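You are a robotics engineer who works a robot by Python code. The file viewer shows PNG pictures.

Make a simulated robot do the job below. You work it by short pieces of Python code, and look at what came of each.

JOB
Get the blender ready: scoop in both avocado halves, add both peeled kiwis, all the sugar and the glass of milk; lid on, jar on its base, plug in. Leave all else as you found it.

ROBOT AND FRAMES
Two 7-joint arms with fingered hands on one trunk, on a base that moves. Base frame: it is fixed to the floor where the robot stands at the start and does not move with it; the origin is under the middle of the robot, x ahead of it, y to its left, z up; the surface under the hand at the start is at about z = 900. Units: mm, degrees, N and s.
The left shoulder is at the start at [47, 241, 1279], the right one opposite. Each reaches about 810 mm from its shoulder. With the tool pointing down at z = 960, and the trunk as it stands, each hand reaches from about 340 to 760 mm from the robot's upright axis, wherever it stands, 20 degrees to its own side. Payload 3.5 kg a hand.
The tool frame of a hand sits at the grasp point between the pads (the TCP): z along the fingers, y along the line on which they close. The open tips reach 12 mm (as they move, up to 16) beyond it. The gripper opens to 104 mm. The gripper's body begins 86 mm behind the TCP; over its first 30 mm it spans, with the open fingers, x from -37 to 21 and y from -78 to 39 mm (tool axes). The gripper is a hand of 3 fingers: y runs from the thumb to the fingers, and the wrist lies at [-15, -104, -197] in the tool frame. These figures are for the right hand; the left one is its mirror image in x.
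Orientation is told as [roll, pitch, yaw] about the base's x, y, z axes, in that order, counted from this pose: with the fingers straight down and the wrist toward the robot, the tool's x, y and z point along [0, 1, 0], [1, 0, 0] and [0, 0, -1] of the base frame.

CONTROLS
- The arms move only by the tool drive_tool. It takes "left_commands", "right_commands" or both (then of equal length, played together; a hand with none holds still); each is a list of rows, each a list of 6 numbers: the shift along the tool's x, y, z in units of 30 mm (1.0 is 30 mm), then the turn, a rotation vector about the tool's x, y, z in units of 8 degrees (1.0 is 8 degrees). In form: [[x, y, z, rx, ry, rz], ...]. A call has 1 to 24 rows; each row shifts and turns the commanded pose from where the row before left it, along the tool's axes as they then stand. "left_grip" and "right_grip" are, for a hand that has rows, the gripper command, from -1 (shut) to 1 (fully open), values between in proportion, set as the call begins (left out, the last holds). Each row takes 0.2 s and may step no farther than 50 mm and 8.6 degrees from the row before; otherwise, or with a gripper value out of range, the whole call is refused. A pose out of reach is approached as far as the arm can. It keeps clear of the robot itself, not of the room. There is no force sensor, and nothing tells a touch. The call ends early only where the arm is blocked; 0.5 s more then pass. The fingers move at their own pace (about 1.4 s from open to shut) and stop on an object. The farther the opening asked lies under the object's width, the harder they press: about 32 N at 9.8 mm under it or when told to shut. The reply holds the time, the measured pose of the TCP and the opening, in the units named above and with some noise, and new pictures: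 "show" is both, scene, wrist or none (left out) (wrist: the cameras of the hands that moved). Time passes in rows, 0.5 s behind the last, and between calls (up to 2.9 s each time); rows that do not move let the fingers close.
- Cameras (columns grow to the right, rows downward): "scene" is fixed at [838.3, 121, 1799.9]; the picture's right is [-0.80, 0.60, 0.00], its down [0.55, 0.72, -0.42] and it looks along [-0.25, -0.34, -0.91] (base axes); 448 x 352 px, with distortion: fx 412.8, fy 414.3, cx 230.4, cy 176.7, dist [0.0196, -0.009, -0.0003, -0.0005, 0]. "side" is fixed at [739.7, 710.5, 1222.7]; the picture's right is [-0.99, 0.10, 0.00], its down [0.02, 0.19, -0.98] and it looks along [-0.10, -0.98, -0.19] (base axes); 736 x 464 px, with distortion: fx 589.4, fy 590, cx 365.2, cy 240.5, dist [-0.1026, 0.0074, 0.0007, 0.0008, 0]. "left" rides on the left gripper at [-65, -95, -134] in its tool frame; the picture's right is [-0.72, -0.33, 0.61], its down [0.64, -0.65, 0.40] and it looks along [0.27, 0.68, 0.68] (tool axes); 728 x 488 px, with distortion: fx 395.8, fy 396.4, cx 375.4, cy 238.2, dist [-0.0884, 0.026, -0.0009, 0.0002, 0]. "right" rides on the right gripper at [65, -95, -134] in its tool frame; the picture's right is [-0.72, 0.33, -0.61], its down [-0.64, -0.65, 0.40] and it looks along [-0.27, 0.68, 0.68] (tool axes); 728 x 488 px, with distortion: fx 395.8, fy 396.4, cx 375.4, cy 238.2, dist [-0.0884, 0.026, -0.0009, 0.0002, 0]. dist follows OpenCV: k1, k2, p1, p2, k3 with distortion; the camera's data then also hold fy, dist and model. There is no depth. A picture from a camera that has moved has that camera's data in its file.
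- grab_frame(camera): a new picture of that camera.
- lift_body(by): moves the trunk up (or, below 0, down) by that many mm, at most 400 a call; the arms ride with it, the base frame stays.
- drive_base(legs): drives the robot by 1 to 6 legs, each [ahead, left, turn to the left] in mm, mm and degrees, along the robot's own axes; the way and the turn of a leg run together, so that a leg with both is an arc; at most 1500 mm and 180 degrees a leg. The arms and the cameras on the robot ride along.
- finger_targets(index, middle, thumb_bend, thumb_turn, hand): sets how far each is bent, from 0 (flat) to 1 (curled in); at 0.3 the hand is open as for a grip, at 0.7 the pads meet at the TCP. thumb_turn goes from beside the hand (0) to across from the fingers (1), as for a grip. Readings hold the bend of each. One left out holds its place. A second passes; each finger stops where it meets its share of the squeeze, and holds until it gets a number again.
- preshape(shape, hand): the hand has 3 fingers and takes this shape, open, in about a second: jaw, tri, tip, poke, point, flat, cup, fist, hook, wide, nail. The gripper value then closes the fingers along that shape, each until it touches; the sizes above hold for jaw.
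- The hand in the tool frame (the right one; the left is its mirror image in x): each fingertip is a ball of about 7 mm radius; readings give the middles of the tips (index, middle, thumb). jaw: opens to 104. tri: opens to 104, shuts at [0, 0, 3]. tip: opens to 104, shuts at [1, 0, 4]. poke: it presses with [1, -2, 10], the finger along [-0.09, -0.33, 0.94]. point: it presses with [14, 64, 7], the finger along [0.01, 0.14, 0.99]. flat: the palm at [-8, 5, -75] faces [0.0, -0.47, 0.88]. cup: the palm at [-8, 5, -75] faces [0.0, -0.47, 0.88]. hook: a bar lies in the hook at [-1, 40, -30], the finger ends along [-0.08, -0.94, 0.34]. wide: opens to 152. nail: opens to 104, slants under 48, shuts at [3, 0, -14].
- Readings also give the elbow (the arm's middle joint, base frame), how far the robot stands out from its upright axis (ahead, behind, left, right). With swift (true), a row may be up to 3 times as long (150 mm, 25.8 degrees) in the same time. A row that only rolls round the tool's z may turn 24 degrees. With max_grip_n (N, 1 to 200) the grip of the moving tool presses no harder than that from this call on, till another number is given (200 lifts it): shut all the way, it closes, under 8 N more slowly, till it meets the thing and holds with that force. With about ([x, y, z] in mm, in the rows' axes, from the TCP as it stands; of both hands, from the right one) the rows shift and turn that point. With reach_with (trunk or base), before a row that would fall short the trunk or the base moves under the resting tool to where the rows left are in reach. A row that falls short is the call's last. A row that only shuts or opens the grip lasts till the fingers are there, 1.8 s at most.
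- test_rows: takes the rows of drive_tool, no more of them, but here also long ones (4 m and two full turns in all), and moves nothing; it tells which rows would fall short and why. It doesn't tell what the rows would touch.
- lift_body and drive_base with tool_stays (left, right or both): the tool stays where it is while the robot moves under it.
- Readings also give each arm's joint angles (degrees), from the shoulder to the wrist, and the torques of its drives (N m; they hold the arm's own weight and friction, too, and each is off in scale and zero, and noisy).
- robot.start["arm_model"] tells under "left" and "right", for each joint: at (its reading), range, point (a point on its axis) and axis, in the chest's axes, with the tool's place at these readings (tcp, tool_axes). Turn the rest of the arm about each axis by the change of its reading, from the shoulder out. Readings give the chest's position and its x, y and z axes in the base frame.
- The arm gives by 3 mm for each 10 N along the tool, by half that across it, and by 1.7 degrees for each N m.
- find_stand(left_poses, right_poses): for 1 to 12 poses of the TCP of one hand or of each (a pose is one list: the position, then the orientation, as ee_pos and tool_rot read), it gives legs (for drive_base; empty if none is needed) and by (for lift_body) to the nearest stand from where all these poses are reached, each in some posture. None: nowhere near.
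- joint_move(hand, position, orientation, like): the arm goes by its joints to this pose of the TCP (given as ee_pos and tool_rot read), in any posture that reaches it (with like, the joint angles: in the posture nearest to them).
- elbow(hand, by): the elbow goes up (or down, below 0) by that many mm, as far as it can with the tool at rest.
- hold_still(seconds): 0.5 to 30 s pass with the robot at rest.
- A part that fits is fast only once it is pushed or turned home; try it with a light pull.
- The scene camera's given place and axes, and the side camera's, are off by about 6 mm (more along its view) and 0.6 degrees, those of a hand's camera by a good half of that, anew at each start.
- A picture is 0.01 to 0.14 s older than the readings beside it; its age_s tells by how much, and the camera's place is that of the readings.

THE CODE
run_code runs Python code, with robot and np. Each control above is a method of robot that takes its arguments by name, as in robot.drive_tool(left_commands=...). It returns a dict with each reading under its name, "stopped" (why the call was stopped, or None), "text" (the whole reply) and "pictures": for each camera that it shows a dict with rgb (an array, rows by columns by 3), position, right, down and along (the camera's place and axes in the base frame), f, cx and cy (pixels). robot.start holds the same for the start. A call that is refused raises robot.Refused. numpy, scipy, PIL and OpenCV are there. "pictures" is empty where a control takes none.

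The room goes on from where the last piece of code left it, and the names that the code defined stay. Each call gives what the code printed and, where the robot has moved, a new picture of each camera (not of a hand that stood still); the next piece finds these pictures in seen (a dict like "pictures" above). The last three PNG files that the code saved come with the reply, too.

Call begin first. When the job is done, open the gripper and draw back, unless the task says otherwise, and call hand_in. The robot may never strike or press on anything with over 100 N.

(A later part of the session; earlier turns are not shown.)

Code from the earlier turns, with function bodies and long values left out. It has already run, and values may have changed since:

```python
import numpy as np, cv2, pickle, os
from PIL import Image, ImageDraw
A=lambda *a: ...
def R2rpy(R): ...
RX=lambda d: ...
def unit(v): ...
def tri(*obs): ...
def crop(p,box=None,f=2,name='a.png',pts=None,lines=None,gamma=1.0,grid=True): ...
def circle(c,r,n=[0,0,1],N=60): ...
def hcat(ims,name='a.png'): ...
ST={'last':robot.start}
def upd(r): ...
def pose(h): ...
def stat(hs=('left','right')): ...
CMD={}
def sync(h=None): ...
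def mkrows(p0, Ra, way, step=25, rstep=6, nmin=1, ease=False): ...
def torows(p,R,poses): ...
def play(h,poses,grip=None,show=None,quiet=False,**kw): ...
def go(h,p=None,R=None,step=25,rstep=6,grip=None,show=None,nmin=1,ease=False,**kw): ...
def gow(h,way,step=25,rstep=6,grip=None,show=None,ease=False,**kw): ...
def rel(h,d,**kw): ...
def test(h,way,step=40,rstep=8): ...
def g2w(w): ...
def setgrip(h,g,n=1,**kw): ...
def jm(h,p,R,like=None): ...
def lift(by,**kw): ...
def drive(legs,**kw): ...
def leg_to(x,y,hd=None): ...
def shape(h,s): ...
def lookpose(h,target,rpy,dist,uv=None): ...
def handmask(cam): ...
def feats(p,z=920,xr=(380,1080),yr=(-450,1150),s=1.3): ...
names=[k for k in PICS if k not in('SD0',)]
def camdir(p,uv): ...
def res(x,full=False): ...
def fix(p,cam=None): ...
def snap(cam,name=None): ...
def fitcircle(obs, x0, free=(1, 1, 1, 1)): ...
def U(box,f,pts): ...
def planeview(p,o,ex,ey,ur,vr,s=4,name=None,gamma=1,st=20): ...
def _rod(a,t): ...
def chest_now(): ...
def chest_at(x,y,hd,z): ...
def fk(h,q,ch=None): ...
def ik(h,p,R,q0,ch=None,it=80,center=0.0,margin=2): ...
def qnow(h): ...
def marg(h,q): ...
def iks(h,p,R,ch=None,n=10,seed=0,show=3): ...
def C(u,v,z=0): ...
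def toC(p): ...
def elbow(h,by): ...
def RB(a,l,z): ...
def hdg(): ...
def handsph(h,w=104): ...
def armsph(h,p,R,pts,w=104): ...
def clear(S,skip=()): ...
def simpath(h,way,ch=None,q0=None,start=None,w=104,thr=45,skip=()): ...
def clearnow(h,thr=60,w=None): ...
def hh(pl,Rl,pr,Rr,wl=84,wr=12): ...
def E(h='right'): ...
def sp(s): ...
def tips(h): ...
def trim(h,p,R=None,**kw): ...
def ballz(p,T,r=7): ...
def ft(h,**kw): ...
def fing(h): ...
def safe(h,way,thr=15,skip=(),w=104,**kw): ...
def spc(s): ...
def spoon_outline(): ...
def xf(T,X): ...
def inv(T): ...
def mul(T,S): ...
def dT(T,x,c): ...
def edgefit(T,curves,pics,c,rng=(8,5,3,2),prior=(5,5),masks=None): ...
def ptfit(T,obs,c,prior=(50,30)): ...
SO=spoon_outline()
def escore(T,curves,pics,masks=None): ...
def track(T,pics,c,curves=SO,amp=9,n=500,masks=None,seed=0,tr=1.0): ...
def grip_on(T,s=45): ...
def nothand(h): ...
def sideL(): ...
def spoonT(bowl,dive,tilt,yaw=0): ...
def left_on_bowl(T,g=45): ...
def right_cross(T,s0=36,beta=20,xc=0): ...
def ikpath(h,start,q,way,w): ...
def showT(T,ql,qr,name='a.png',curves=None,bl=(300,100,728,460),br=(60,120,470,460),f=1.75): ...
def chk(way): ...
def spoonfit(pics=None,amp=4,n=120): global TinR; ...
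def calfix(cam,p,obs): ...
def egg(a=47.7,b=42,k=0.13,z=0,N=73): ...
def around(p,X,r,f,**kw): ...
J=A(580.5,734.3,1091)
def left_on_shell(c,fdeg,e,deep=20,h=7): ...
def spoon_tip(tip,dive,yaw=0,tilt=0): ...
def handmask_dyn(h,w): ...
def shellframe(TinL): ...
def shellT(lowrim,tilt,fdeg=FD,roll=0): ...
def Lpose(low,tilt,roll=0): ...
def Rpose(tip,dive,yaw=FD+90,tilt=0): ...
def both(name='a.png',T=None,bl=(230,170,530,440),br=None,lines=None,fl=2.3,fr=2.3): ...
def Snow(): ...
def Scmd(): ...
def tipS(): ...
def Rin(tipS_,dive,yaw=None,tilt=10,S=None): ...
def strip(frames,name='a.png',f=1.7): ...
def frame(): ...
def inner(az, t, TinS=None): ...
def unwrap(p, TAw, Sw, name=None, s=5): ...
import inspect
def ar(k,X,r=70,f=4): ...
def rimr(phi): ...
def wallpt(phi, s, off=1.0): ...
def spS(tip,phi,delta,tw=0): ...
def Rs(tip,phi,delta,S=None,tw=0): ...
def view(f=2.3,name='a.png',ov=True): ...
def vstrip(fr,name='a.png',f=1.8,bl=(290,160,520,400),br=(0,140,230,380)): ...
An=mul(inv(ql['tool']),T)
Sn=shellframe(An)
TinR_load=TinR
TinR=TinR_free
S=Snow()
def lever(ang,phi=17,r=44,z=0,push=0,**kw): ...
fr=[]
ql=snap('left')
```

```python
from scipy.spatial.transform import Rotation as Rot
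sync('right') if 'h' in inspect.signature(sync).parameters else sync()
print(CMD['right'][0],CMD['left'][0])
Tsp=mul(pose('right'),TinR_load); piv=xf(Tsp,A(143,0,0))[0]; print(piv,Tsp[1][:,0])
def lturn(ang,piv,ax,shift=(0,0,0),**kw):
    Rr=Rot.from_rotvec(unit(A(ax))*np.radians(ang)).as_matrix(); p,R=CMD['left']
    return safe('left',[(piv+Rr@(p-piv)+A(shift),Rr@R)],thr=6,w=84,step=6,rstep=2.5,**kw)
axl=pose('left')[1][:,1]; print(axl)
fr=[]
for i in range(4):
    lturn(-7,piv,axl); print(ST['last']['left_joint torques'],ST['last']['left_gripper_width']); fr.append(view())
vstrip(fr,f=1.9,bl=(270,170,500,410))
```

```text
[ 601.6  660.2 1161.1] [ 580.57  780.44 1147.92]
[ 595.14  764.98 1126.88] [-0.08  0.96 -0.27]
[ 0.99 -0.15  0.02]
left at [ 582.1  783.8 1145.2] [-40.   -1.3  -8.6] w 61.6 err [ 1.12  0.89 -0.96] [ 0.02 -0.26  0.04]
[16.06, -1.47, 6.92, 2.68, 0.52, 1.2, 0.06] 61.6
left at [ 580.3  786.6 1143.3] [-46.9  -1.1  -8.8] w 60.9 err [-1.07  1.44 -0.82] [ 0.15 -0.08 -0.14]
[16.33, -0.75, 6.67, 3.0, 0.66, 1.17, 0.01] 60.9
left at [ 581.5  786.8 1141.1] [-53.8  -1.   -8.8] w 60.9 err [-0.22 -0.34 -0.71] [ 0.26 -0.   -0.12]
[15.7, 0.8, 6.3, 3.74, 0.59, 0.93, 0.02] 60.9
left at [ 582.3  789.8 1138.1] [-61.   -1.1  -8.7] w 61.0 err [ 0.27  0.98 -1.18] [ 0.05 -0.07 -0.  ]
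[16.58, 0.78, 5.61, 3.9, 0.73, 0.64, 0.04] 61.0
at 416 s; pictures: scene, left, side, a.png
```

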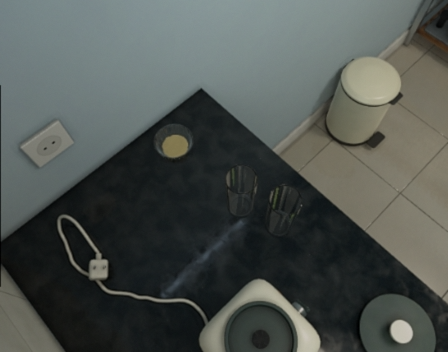

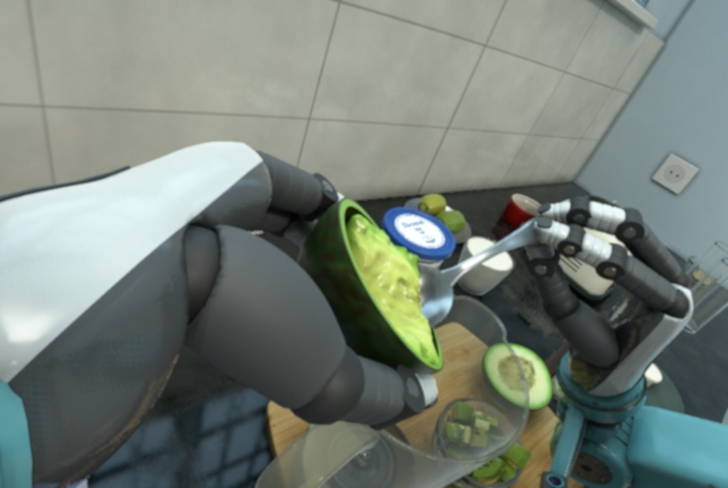

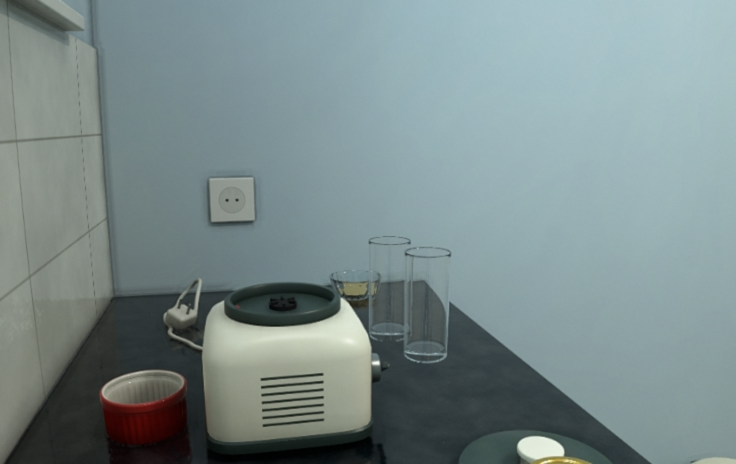

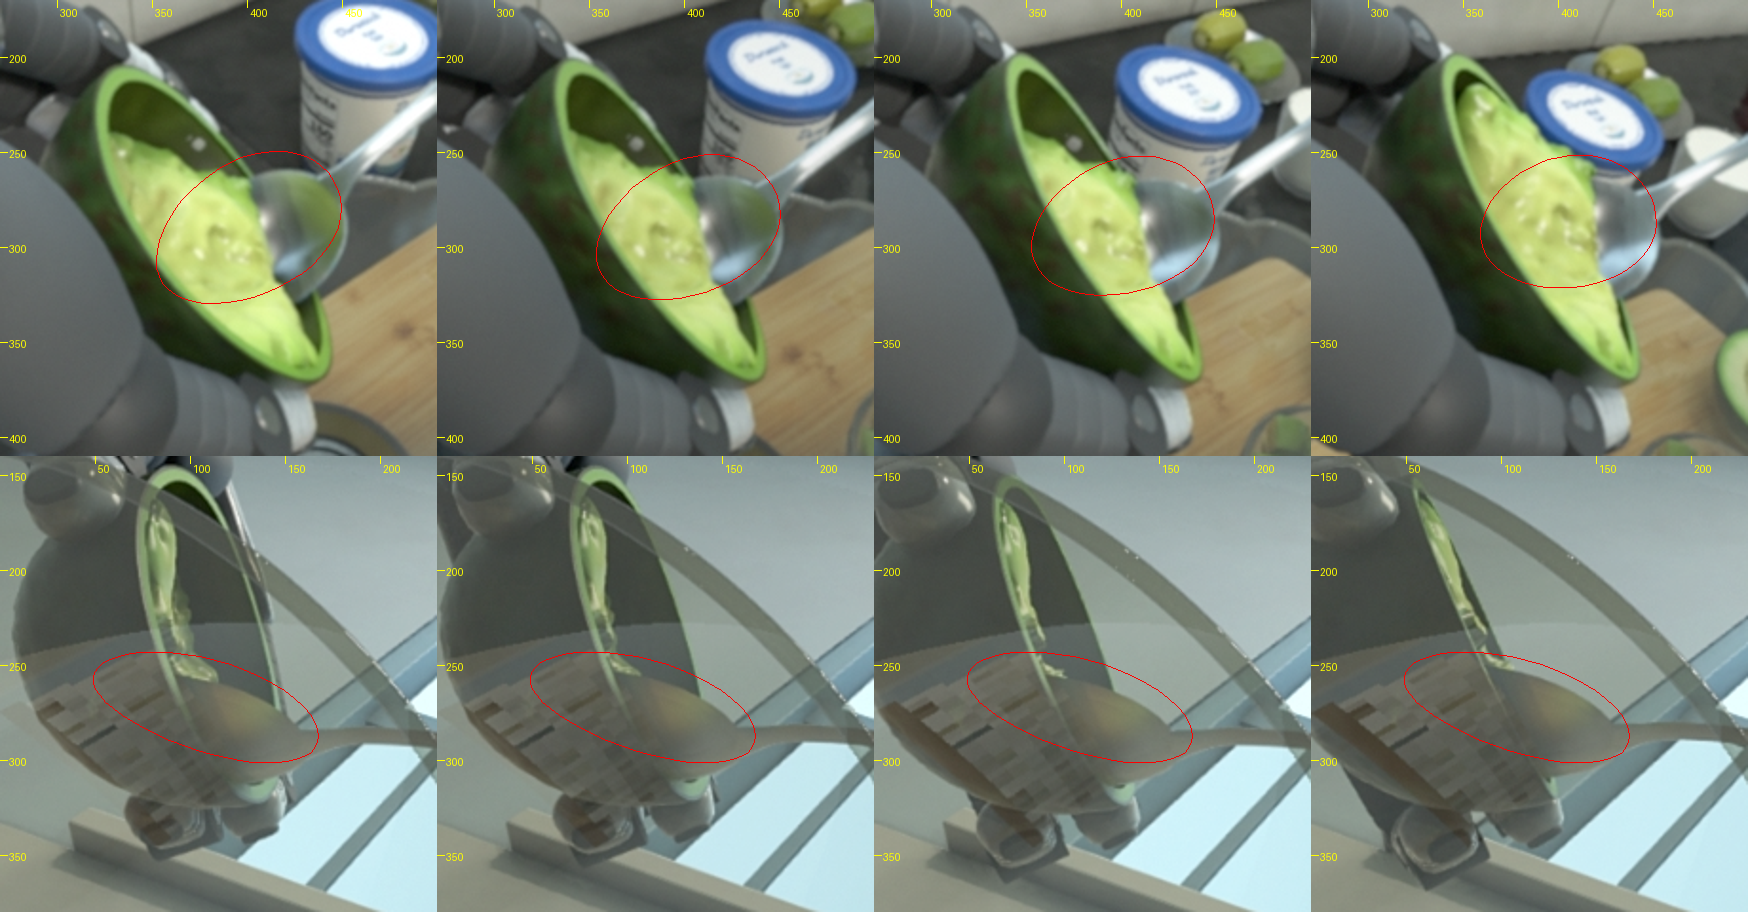

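```python
def rowsof(p,R,seq):
    rows=[]
    for p2,R2 in seq:
        rows.append(np.r_[R.T@(p2-p)/30,np.degrees(Rot.from_matrix(R.T@R2).as_rotvec())/8].tolist()); p,R=p2,R2
    return rows
def interp(a,b,n):
    rv=Rot.from_matrix(b[1]@a[1].T).as_rotvec()
    return [(a[0]+(b[0]-a[0])*k/n,Rot.from_rotvec(rv*k/n).as_matrix()@a[1]) for k in range(1,n+1)]
def go2(Ls,Rs_,**kw):
    # Ls, Rs_: equally long pose lists
    for i in range(0,len(Ls),24):
        l=Ls[i:i+24]; r_=Rs_[i:i+24]
        r=robot.drive_tool(left_commands=rowsof(*CMD['left'],l),right_commands=rowsof(*CMD['right'],r_),**kw); upd(r)
        CMD['left']=l[-1]; CMD['right']=r_[-1]
        if r['stopped'] or 'out of reach' in r['text']:
            print('!!',r['stopped'],[t for t in r['text'].split('\n') if 'reach' in t]); sync('left'); sync('right'); break
    for h in ('left','right'): print(h,pose(h)[0],'err',pose(h)[0]-CMD[h][0],'w',r[h+'_gripper_width'])
    return r
def shift2(d,n=6):
    return go2(interp(CMD['left'],(CMD['left'][0]+A(d),CMD['left'][1]),n),interp(CMD['right'],(CMD['right'][0]+A(d),CMD['right'][1]),n))
shift2((-14,-20,10),7); clearnow('left'); clearnow('right')
ql=snap('left'); qr=snap('right')
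hcat([crop(ql,(240,140,620,488),2.3,None,gamma=.8),crop(qr,(0,80,330,428),2.3,None,gamma=.8)],'a.png')
```

```text
left [ 567.6  769.  1150.6] err [-0.43  0.18  1.32] w 60.9
right [ 589.6  641.9 1173.2] err [2.  1.7 2.1] w 0.2
left clear {'jar': (40, 'hand8')}
right clear {'avoB': (34, 'hand0'), 'kbowl': (31, 'hand12'), 'jar': (49, 'hand10')}
at 418 s; pictures: scene, right, left, side, a.png
```

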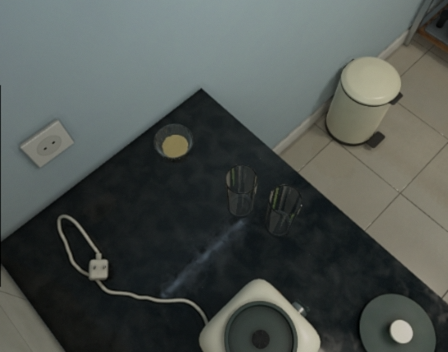

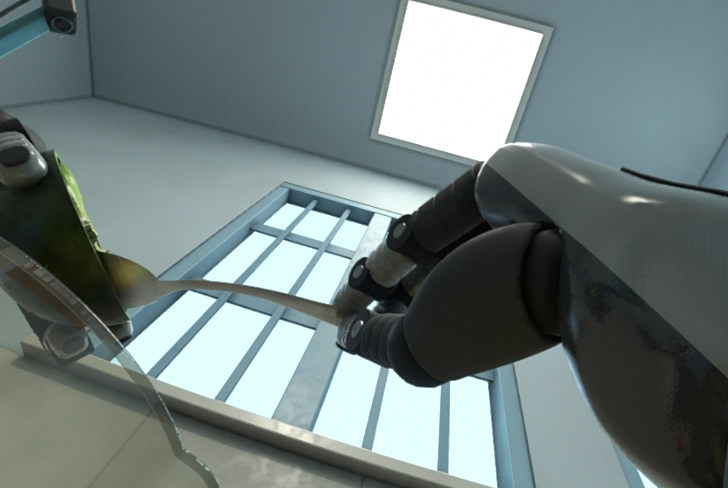

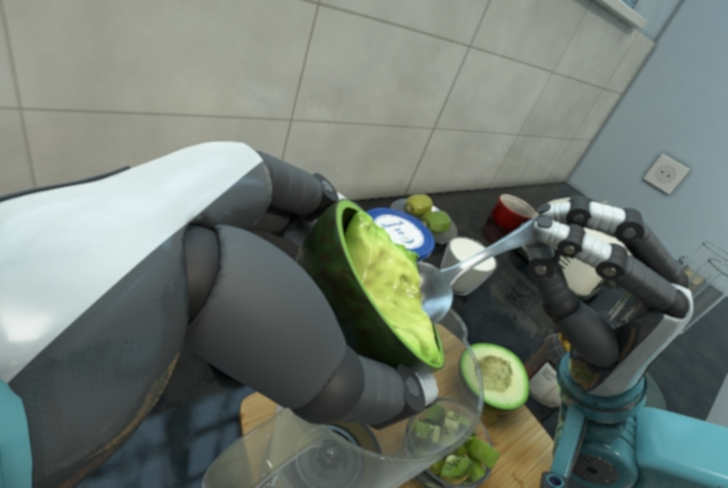

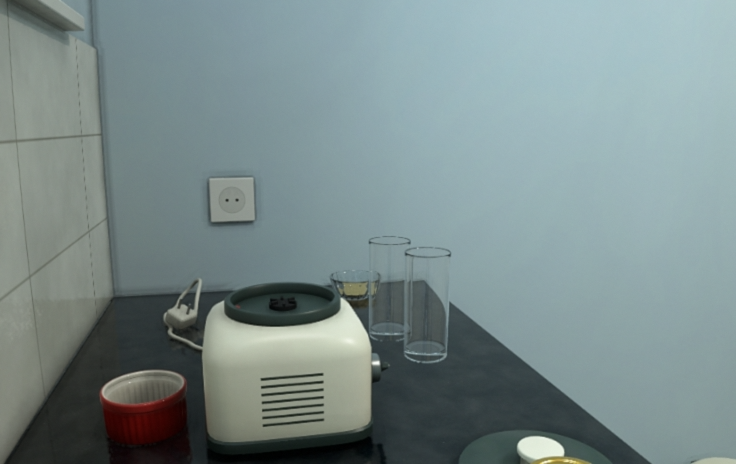

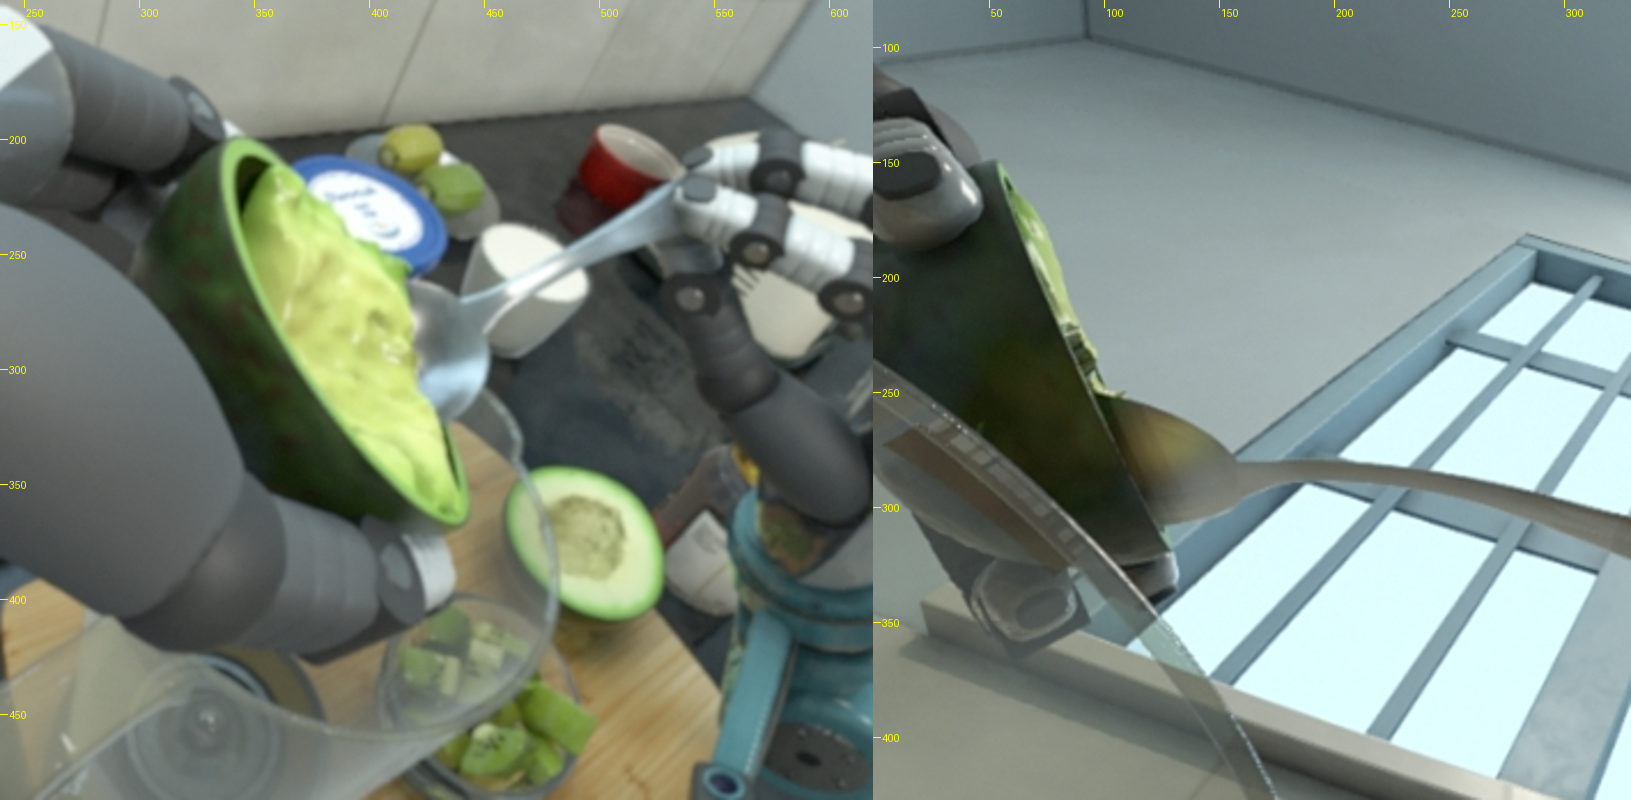

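```python
def lview(): 
    return snap('left')
def lstrip(fr,box=(270,160,560,470),f=1.5,name='a.png'):
    hcat([crop(l,box,f,None,gamma=.8) for l in fr],name)
Tsp=mul(pose('right'),TinR_load); piv=xf(Tsp,A(146,0,0))[0]; print(piv,J)
fr=[]
for i in range(2):
    lturn(14,piv,axl); fr.append(lview())
a=Tsp[1][:,0]
for i in range(2):
    p,R=CMD['right']; go('right',p-a*10,R,step=4); fr.append(lview())
lstrip(fr)
```

```text
[ 582.7   749.55 1138.18] [ 580.5  734.3 1091. ]
left at [ 568.   766.1 1153.6] [-46.9  -1.   -8.8] w 60.4 err [0.54 0.5  0.59] [ 0.16  0.02 -0.14]
left at [ 568.3  763.1 1155.9] [-33.1  -1.3  -8.6] w 60.2 err [1.51 1.52 0.06] [-0.07 -0.24  0.02]
right at [ 590.7  631.1 1175.7] [-162.8  -69.8 -157.8] w 0.2 err [2.24 0.5  1.93] [-0.11  0.17  0.19]
right at [ 591.2  622.4 1177.8] [-162.8  -69.7 -158. ] w 0.2 err [1.89 1.4  1.36] [-0.07  0.08 -0.01]
at 423 s; pictures: scene, right, left, side, a.png
```

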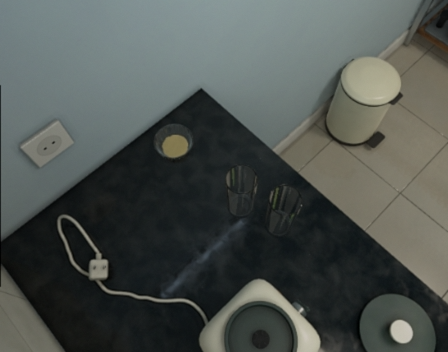

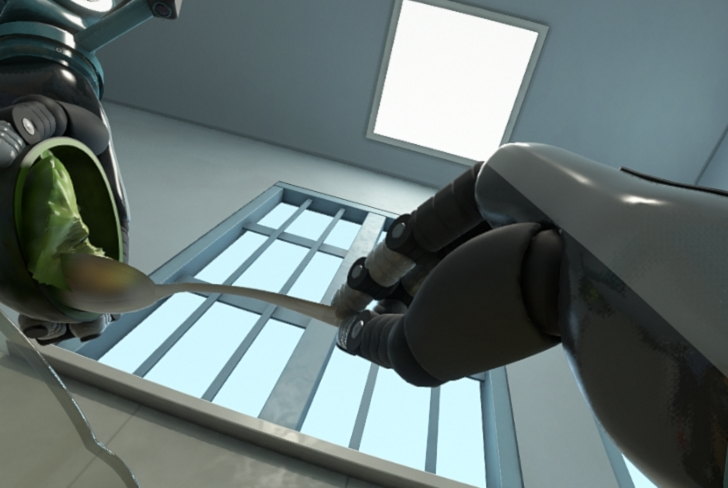

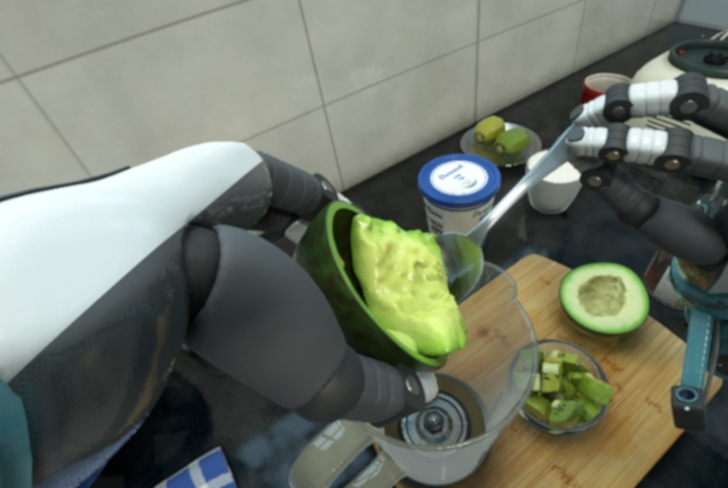

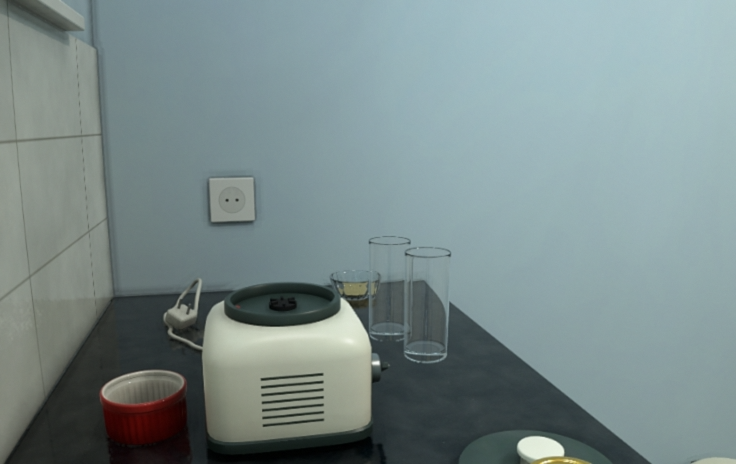

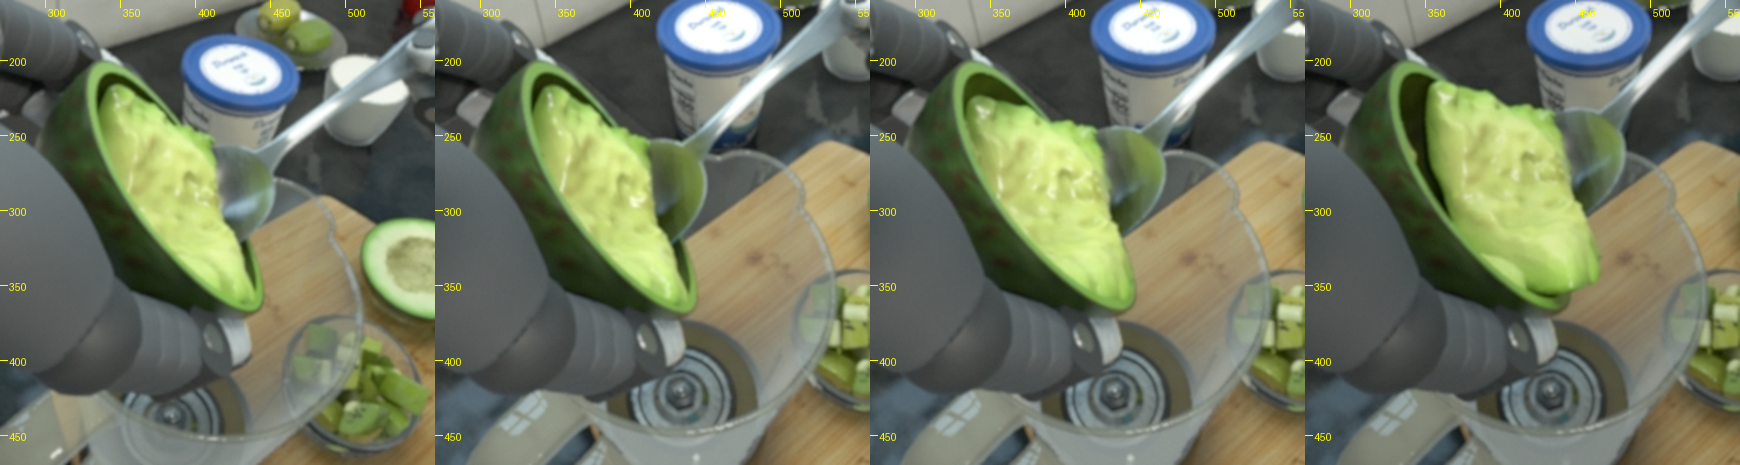

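```python
shift2((6,2,-6),4)
fr=[lview()]
for i in range(3):
    p,R=CMD['right']; go('right',p-a*8,R,step=3); fr.append(lview())
lstrip(fr)
```

```text
left [ 573.8  764.  1150.6] err [1.01 0.42 0.76] w 60.2
right [ 596.3  624.3 1171.8] err [0.99 1.3  1.36] w 0.2
right at [ 597.4  614.7 1173.2] [-162.8  -69.7 -158.1] w 0.2 err [ 1.4  -0.62  0.63] [-0.07  0.08 -0.11]
right at [ 597.4  608.1 1175.9] [-162.8  -69.7 -158.1] w 0.2 err [0.72 0.46 1.19] [-0.07  0.08 -0.11]
right at [ 597.9  601.8 1177.1] [-162.7  -69.7 -158.1] w 0.2 err [0.53 1.84 0.26] [-0.1   0.07 -0.01]
at 427 s; pictures: scene, right, left, side, a.png
```

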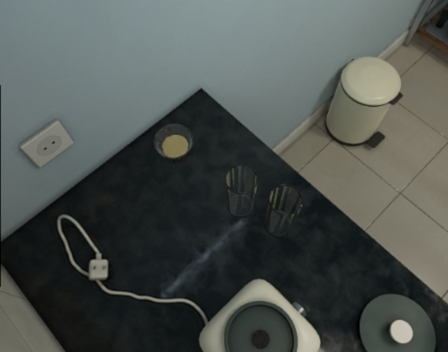

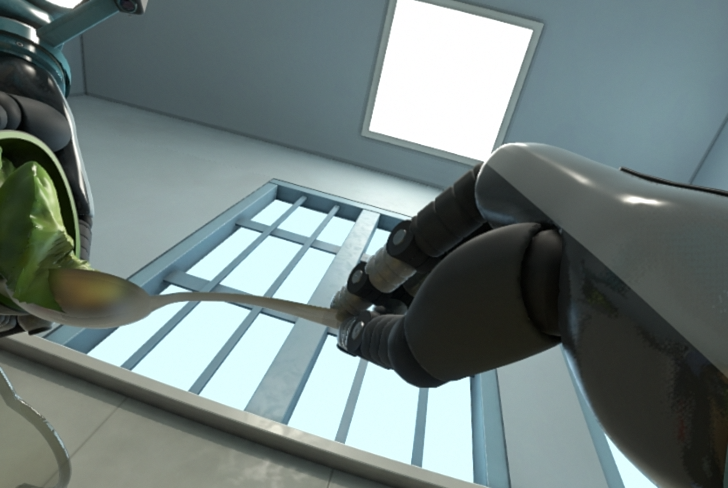

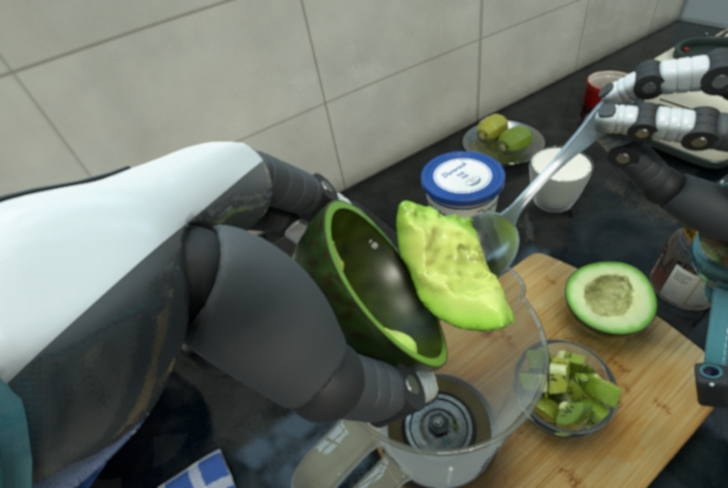

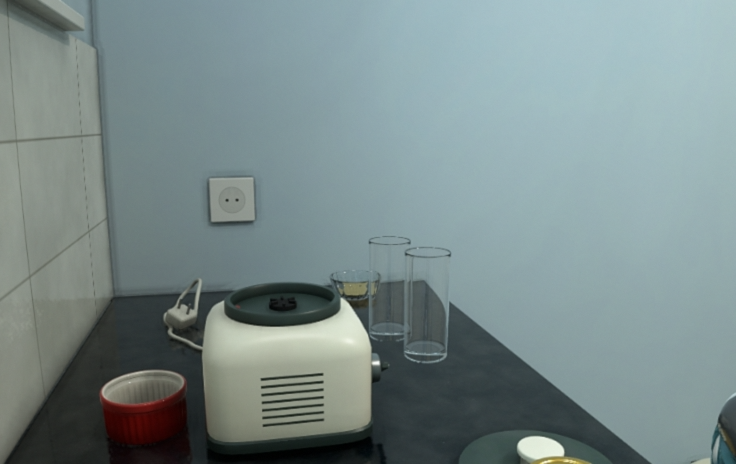

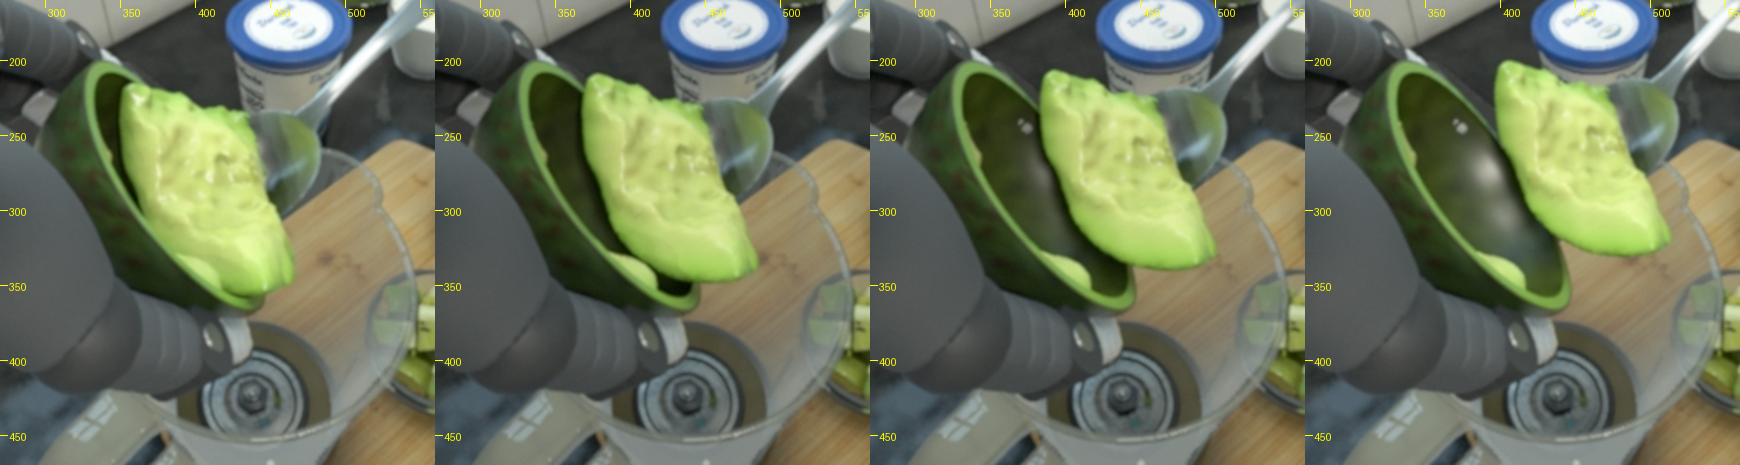

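```python
p,R=CMD['left']; safe('left',[(p+A(0,40,10),R)],thr=10,w=84,step=10)
ql=snap('left'); qr=snap('right'); Tsp=mul(pose('right'),TinR_load); print(xf(Tsp,A(168,0,7.7)),Tsp[1])
hcat([crop(ql,(300,100,680,488),2.3,None,gamma=.8,lines=[xf(Tsp,SO[1]),circle(J,60.7)]),crop(qr,(0,80,330,428),2.3,None,gamma=.8,lines=[xf(Tsp,SO[1])])],'a.png')
```

```text
left at [ 573.6  804.3 1159.5] [-33.2  -1.3  -8.7] w 59.7 err [ 0.81  0.72 -0.34] [-0.17 -0.22 -0.08]
[[ 587.21  732.32 1143.14]] [[-0.08 -0.95 -0.29]
 [ 0.96 -0.16  0.23]
 [-0.27 -0.26  0.93]]
at 429 s; pictures: scene, left, side, a.png
```

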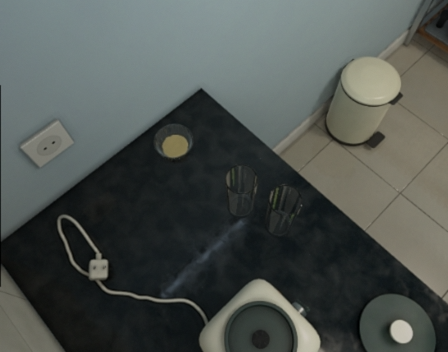

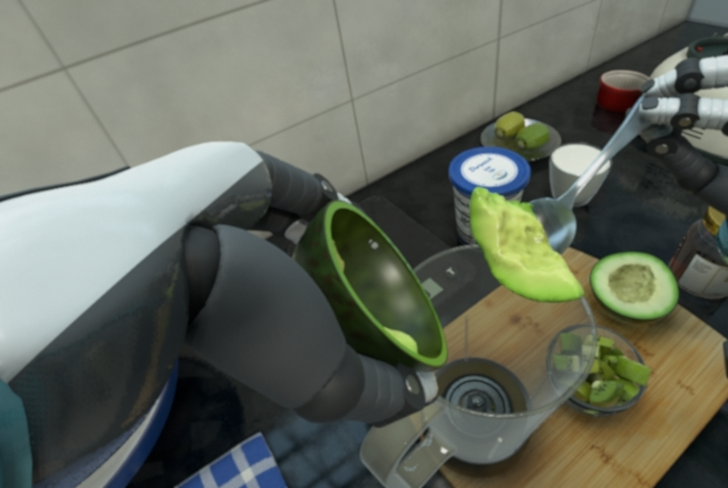

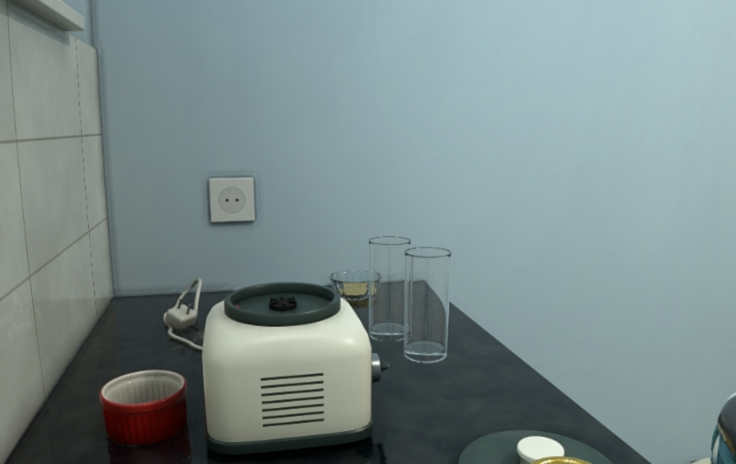

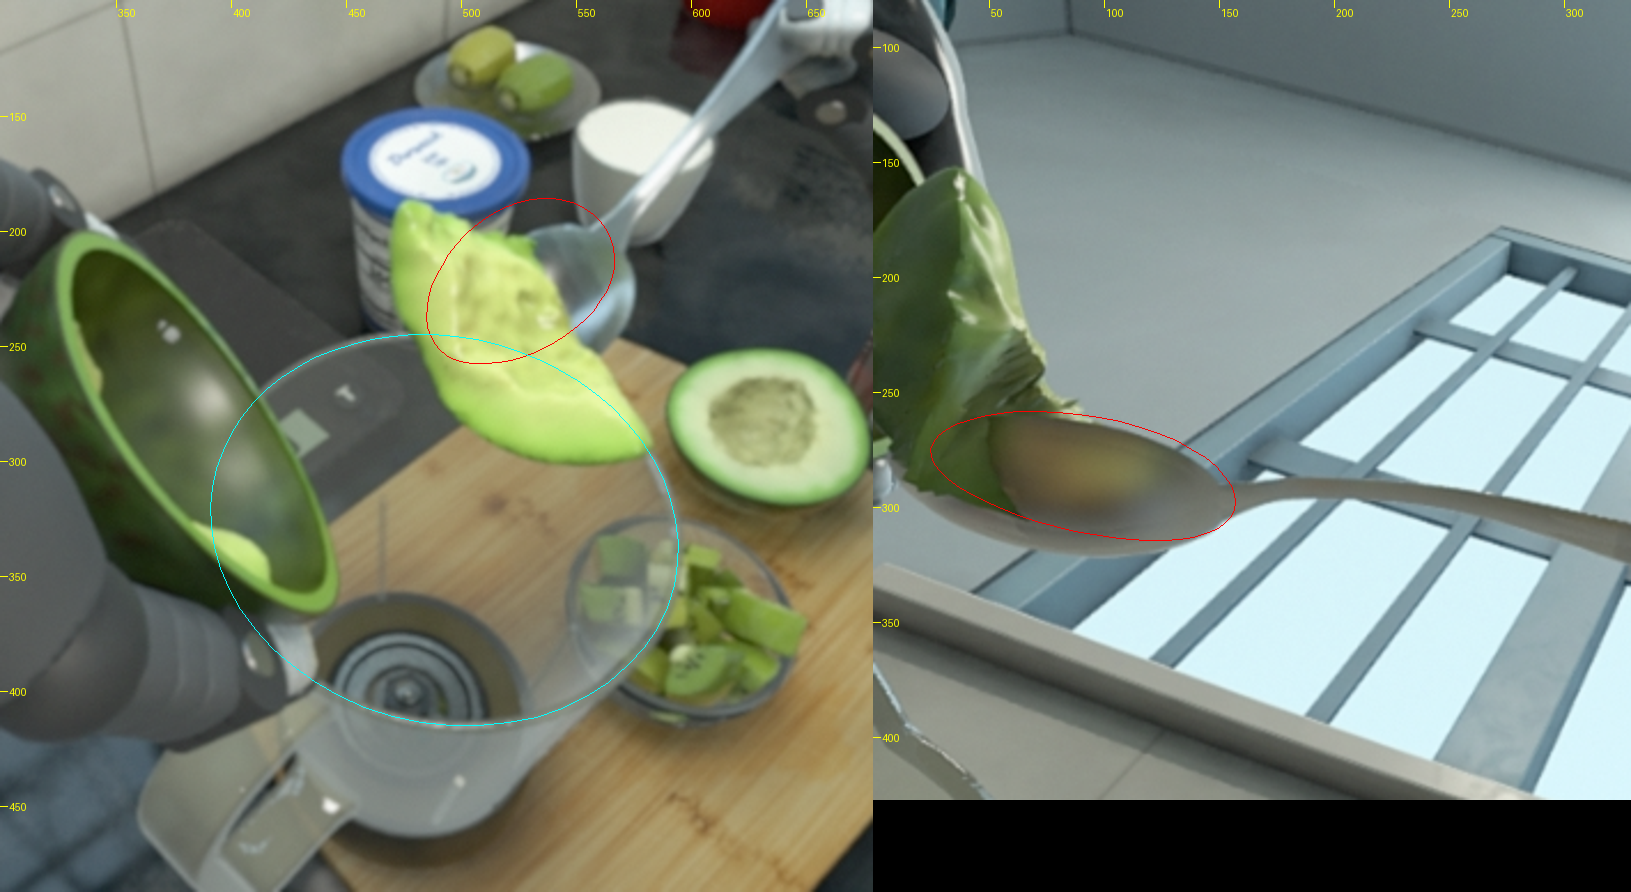

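```python
Ts,ps=spoonfit('both'); 
lump=xf(Ts,A(168,0,7.7))[0]+A(-18,3,6); lumpR=xf(inv(pose('right')),lump)[0]; print(lump)
def rlump(c,ang,R0):
    R=RX(-ang)@R0; return (A(c)-R@lumpR,R)
R0=CMD['right'][1]
fr=[]
for c,ang in (((580,734,1135),15),((580,734,1115),32),((580,734,1100),48),((580,734,1090),62)):
    safe('right',[rlump(c,ang,R0)],thr=10,w=12,step=12,rstep=4); fr.append(lview())
lstrip(fr,box=(360,130,660,470),f=1.45)
```

```text
tip in tool [113.3  -46.99  63.55] normal [0.25 0.93 0.25] grip at [31.56 -1.81  7.18] score 6.2
[ 571.55  737.23 1149.76]
!! off [2.75 0.84 1.03] [ 33.18 -94.94  57.74]
ht_shape: tri
right_bend: [0.71, 0.71, 0.7, 1.0]
right_fingertips: [[8.3, 1.9, 4.0], [-8.7, 4.6, 3.0], [0.1, -7.0, 2.1]]
right_joint angles: [47.6, 30.9, -64.2, 55.8, 36.4, 70.0, 4.9]
right_joint torques: [13.35, 2.96, 3.27, 2.6, 0.34, 0.76, 0.1]
right_elbow: [273.4, 355.5, 1182.3]
right joints allow a turn about the tool's z of: [130.0, -330.0]
trunk travel left (down, up): [-459.0, 295.0]
robot x, y, heading: [-6.6, 691.4, 6.9]
stands out: [660.0, 240.0, 438.0, 445.0]
chest position: [8.7, 697.5, 1364.7]
chest axes: [[0.9925, 0.117, -0.0358], [-0.1171, 0.9931, 0.0], [0.0355, 0.0042, 0.9994]]
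Traceback (most recent call last):
  File "code111", line 9, in <module>
    safe('right',[rlump(c,ang,R0)],thr=10,w=12,step=12,rstep=4); fr.append(lview())
    ~~~~^^^^^^^^^^^^^^^^^^^^^^^^^^^^^^^^^^^^^^^^^^^^^^^^^^^^^^^
  File "code44", line 10, in safe
    if bad or worst>3: raise RuntimeError('unsafe %s ikerr %.1f q %s'%(bad,worst,np.round(q)))
                       ^^^^^^^^^^^^^^^^^^^^^^^^^^^^^^^^^^^^^^^^^^^^^^^^^^^^^^^^^^^^^^^^^^^^^^^
RuntimeError: unsafe {} ikerr 281.7 q [ 51.  39. -64.  71.  27.  50.   4.]
at 430 s; pictures: scene, right, side
```

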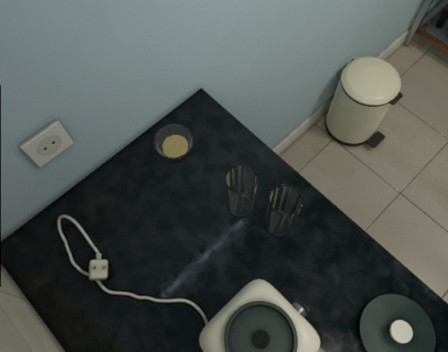

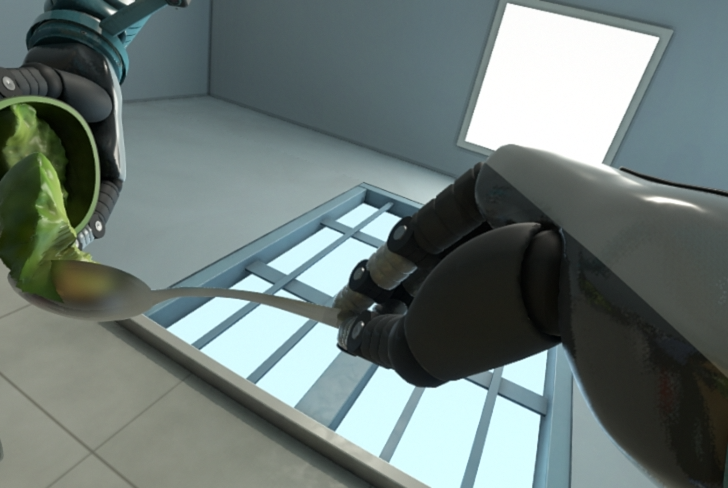

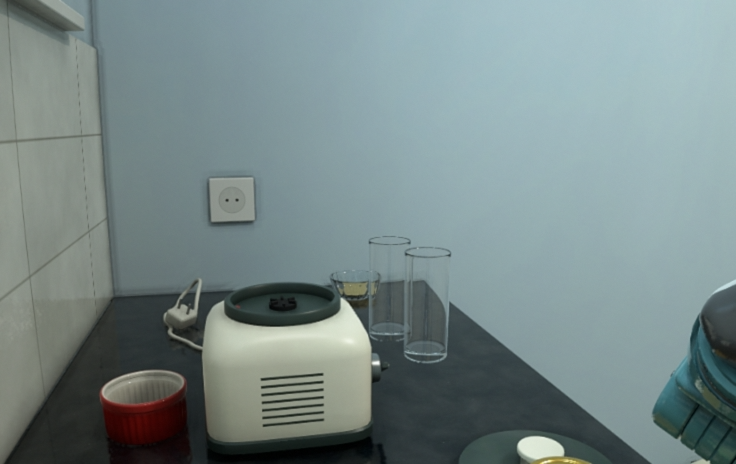

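```python
print(ST['last']['right_ee_pos'],ST['last']['right_tool_rot']); print(R2rpy(rlump((580,734,1135),15,R0)[1]), R2rpy(R0))
print(fk('right',qnow('right'))[:2])
qr=snap('right'); print(qr['tool'], R2rpy(qr['tool'][1]))
r=robot.hold_still(seconds=0.5); upd(r); print(r['right_ee_pos'],r['right_tool_rot'])
```

```text
[609.2, 611.0, 1197.3] [-118.9, -70.2, 160.9]
[-15.   0.   0.] [0. 0. 0.]
(array([ 608.09,  610.74, 1197.2 ]), array([[-0.62, -0.32,  0.72],
       [ 0.73,  0.11,  0.68],
       [-0.3 ,  0.94,  0.16]]))
(array([ 609.45,  611.43, 1197.72]), array([[-0.62, -0.32,  0.71],
       [ 0.73,  0.11,  0.68],
       [-0.29,  0.94,  0.16]])) [-14.7    0.26   0.45]
[609.2, 610.8, 1197.5] [-119.2, -70.2, 161.4]
at 430 s; pictures: scene, side
```

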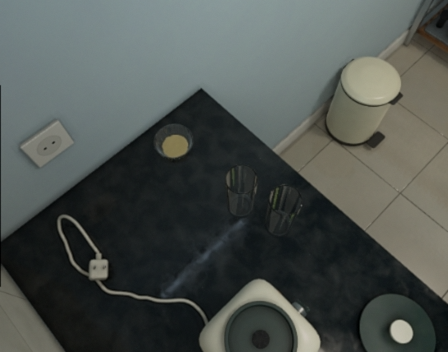

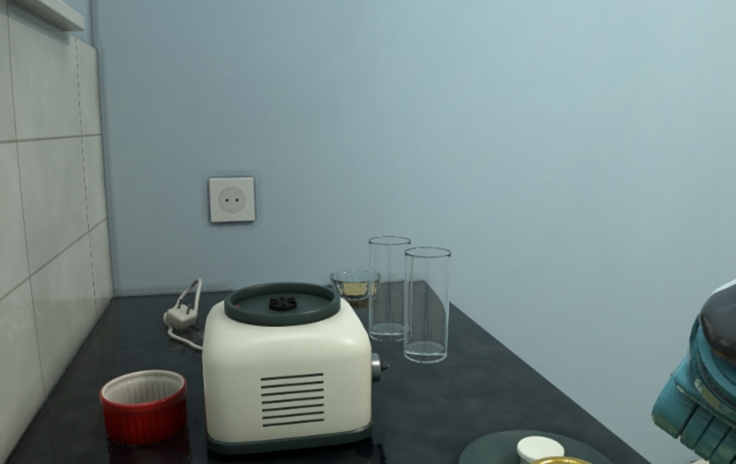

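```python
Rst=R0.copy(); R0=np.array([[0.,1,0],[1,0,0],[0,0,-1]])
print(pose('right')[1], R2rpy(pose('right')[1]))
CMD['right']=rlump((580,734,1135),15,Rst)
import types,builtins
used=set()
for k_,v_ in list(globals().items()):
    if isinstance(v_,types.FunctionType) and v_.__globals__ is globals():
        def names(c):
            s_=set(c.co_names)
            for cc in c.co_consts:
                if isinstance(cc,types.CodeType): s_|=names(cc)
            return s_
        used|={n_ for n_ in names(v_.__code__) if n_ in globals() and not isinstance(globals()[n_],(types.FunctionType,types.ModuleType))}
print(sorted(used))
fr=[]
for c_,ang in (((580,734,1115),32),((580,734,1100),48),((580,734,1090),62)):
    safe('right',[rlump(c_,ang,Rst)],thr=10,w=12,step=12,rstep=4); fr.append(lview())
lstrip(fr,box=(360,130,660,470),f=1.8)
```

```text
[[-0.62 -0.32  0.71]
 [ 0.72  0.11  0.68]
 [-0.3   0.94  0.17]] [-119.2  -70.2  161.4]
['AMn', 'AinL', 'CA', 'CAL', 'CAMT', 'CHT', 'CMD', 'DEP', 'EGG', 'FD', 'OBS', 'P', 'PICS', 'Ps', 'R0', 'Rot', 'S', 'SO', 'SP', 'ST', 'SinL', 'T', 'TinR', 'Uc', 'Vc', '_sh', '_sw', 'da', 'db', 'hs', 'ia', 'ib', 'lumpR', 'robot', 'sift', 'sp_pts', 'sprof', 'wt', 'x']
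right at [ 607.6  635.1 1210.4] [-85.5 -60.  130.3] w 0.2 err [1.15 1.62 0.6 ] [0.18 0.08 0.25]
right at [ 606.7  665.4 1220.7] [-70.7 -46.6 118.1] w 0.2 err [0.25 1.89 1.87] [ 0.21 -0.04  0.01]
right at [ 607.   694.9 1224.5] [-62.9 -33.8 113.2] w 0.2 err [0.55 0.55 2.15] [ 0.11 -0.17  0.21]
at 435 s; pictures: scene, right, side, a.png
```

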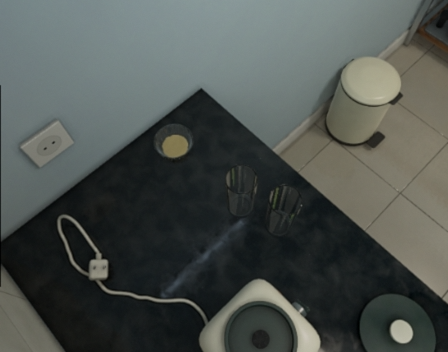

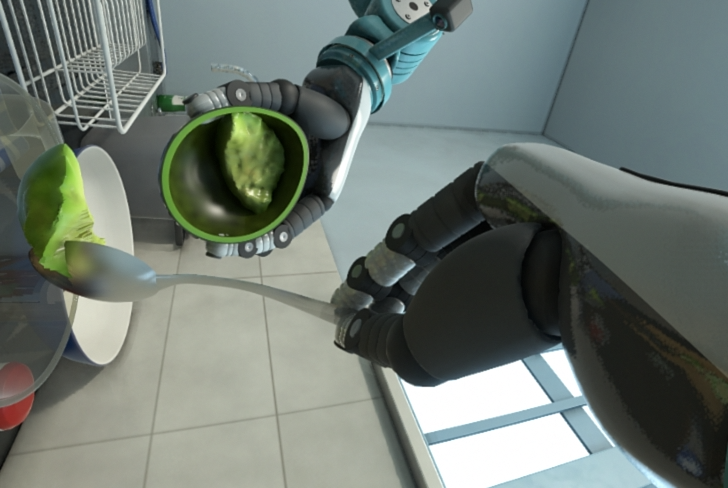

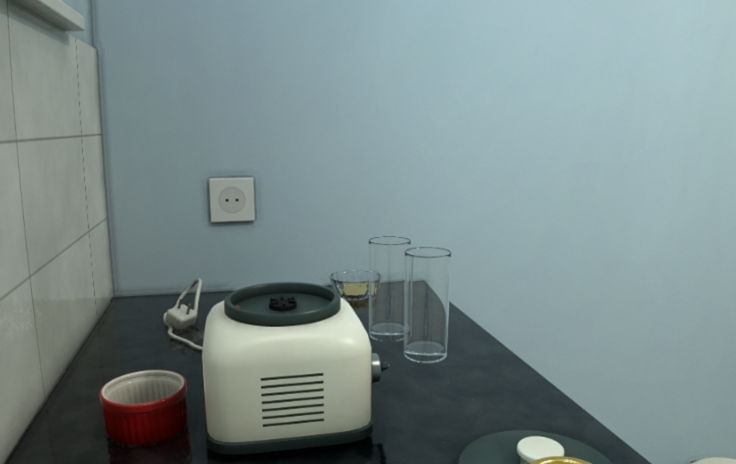

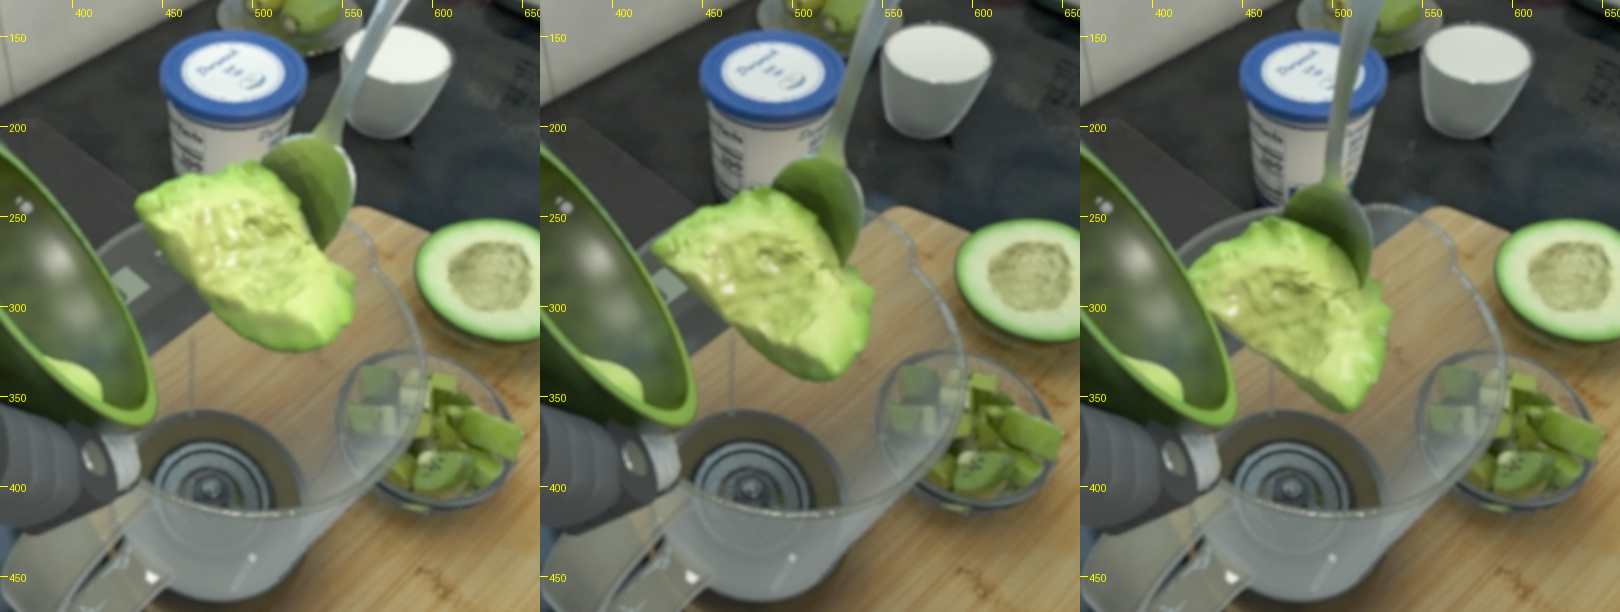

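```python
p_,R_=CMD['left']; safe('left',[(p_+A(0,40,10),R_)],thr=10,w=84,step=15)
fr=[lview()]
for c_,ang in (((580,732,1082),78),((580,732,1078),94)):
    print(hh(*pose('left'),*rlump(c_,ang,Rst)))
    safe('right',[rlump(c_,ang,Rst)],thr=10,w=12,step=12,rstep=4); upd(robot.hold_still(seconds=0.8)); fr.append(lview())
lstrip(fr,box=(400,130,700,470),f=1.8)
```

```text
left at [ 573.6  843.9 1169.7] [-33.2  -1.3  -8.7] w 59.7 err [ 0.81  0.32 -0.14] [-0.17 -0.22 -0.08]
(81, 'hand7', 'hand8')
right at [ 605.6  731.3 1221.8] [-56.4 -19.2 110.5] w 0.2 err [-0.85  0.93  1.64] [ 0.4  -0.09  0.47]
(42, 'hand7', 'hand8')
right at [ 607.5  768.5 1214.1] [-51.   -3.8 109.2] w 0.2 err [ 1.05 -0.01  2.85] [ 0.12 -0.21  0.3 ]
at 440 s; pictures: scene, right, left, side, a.png
```

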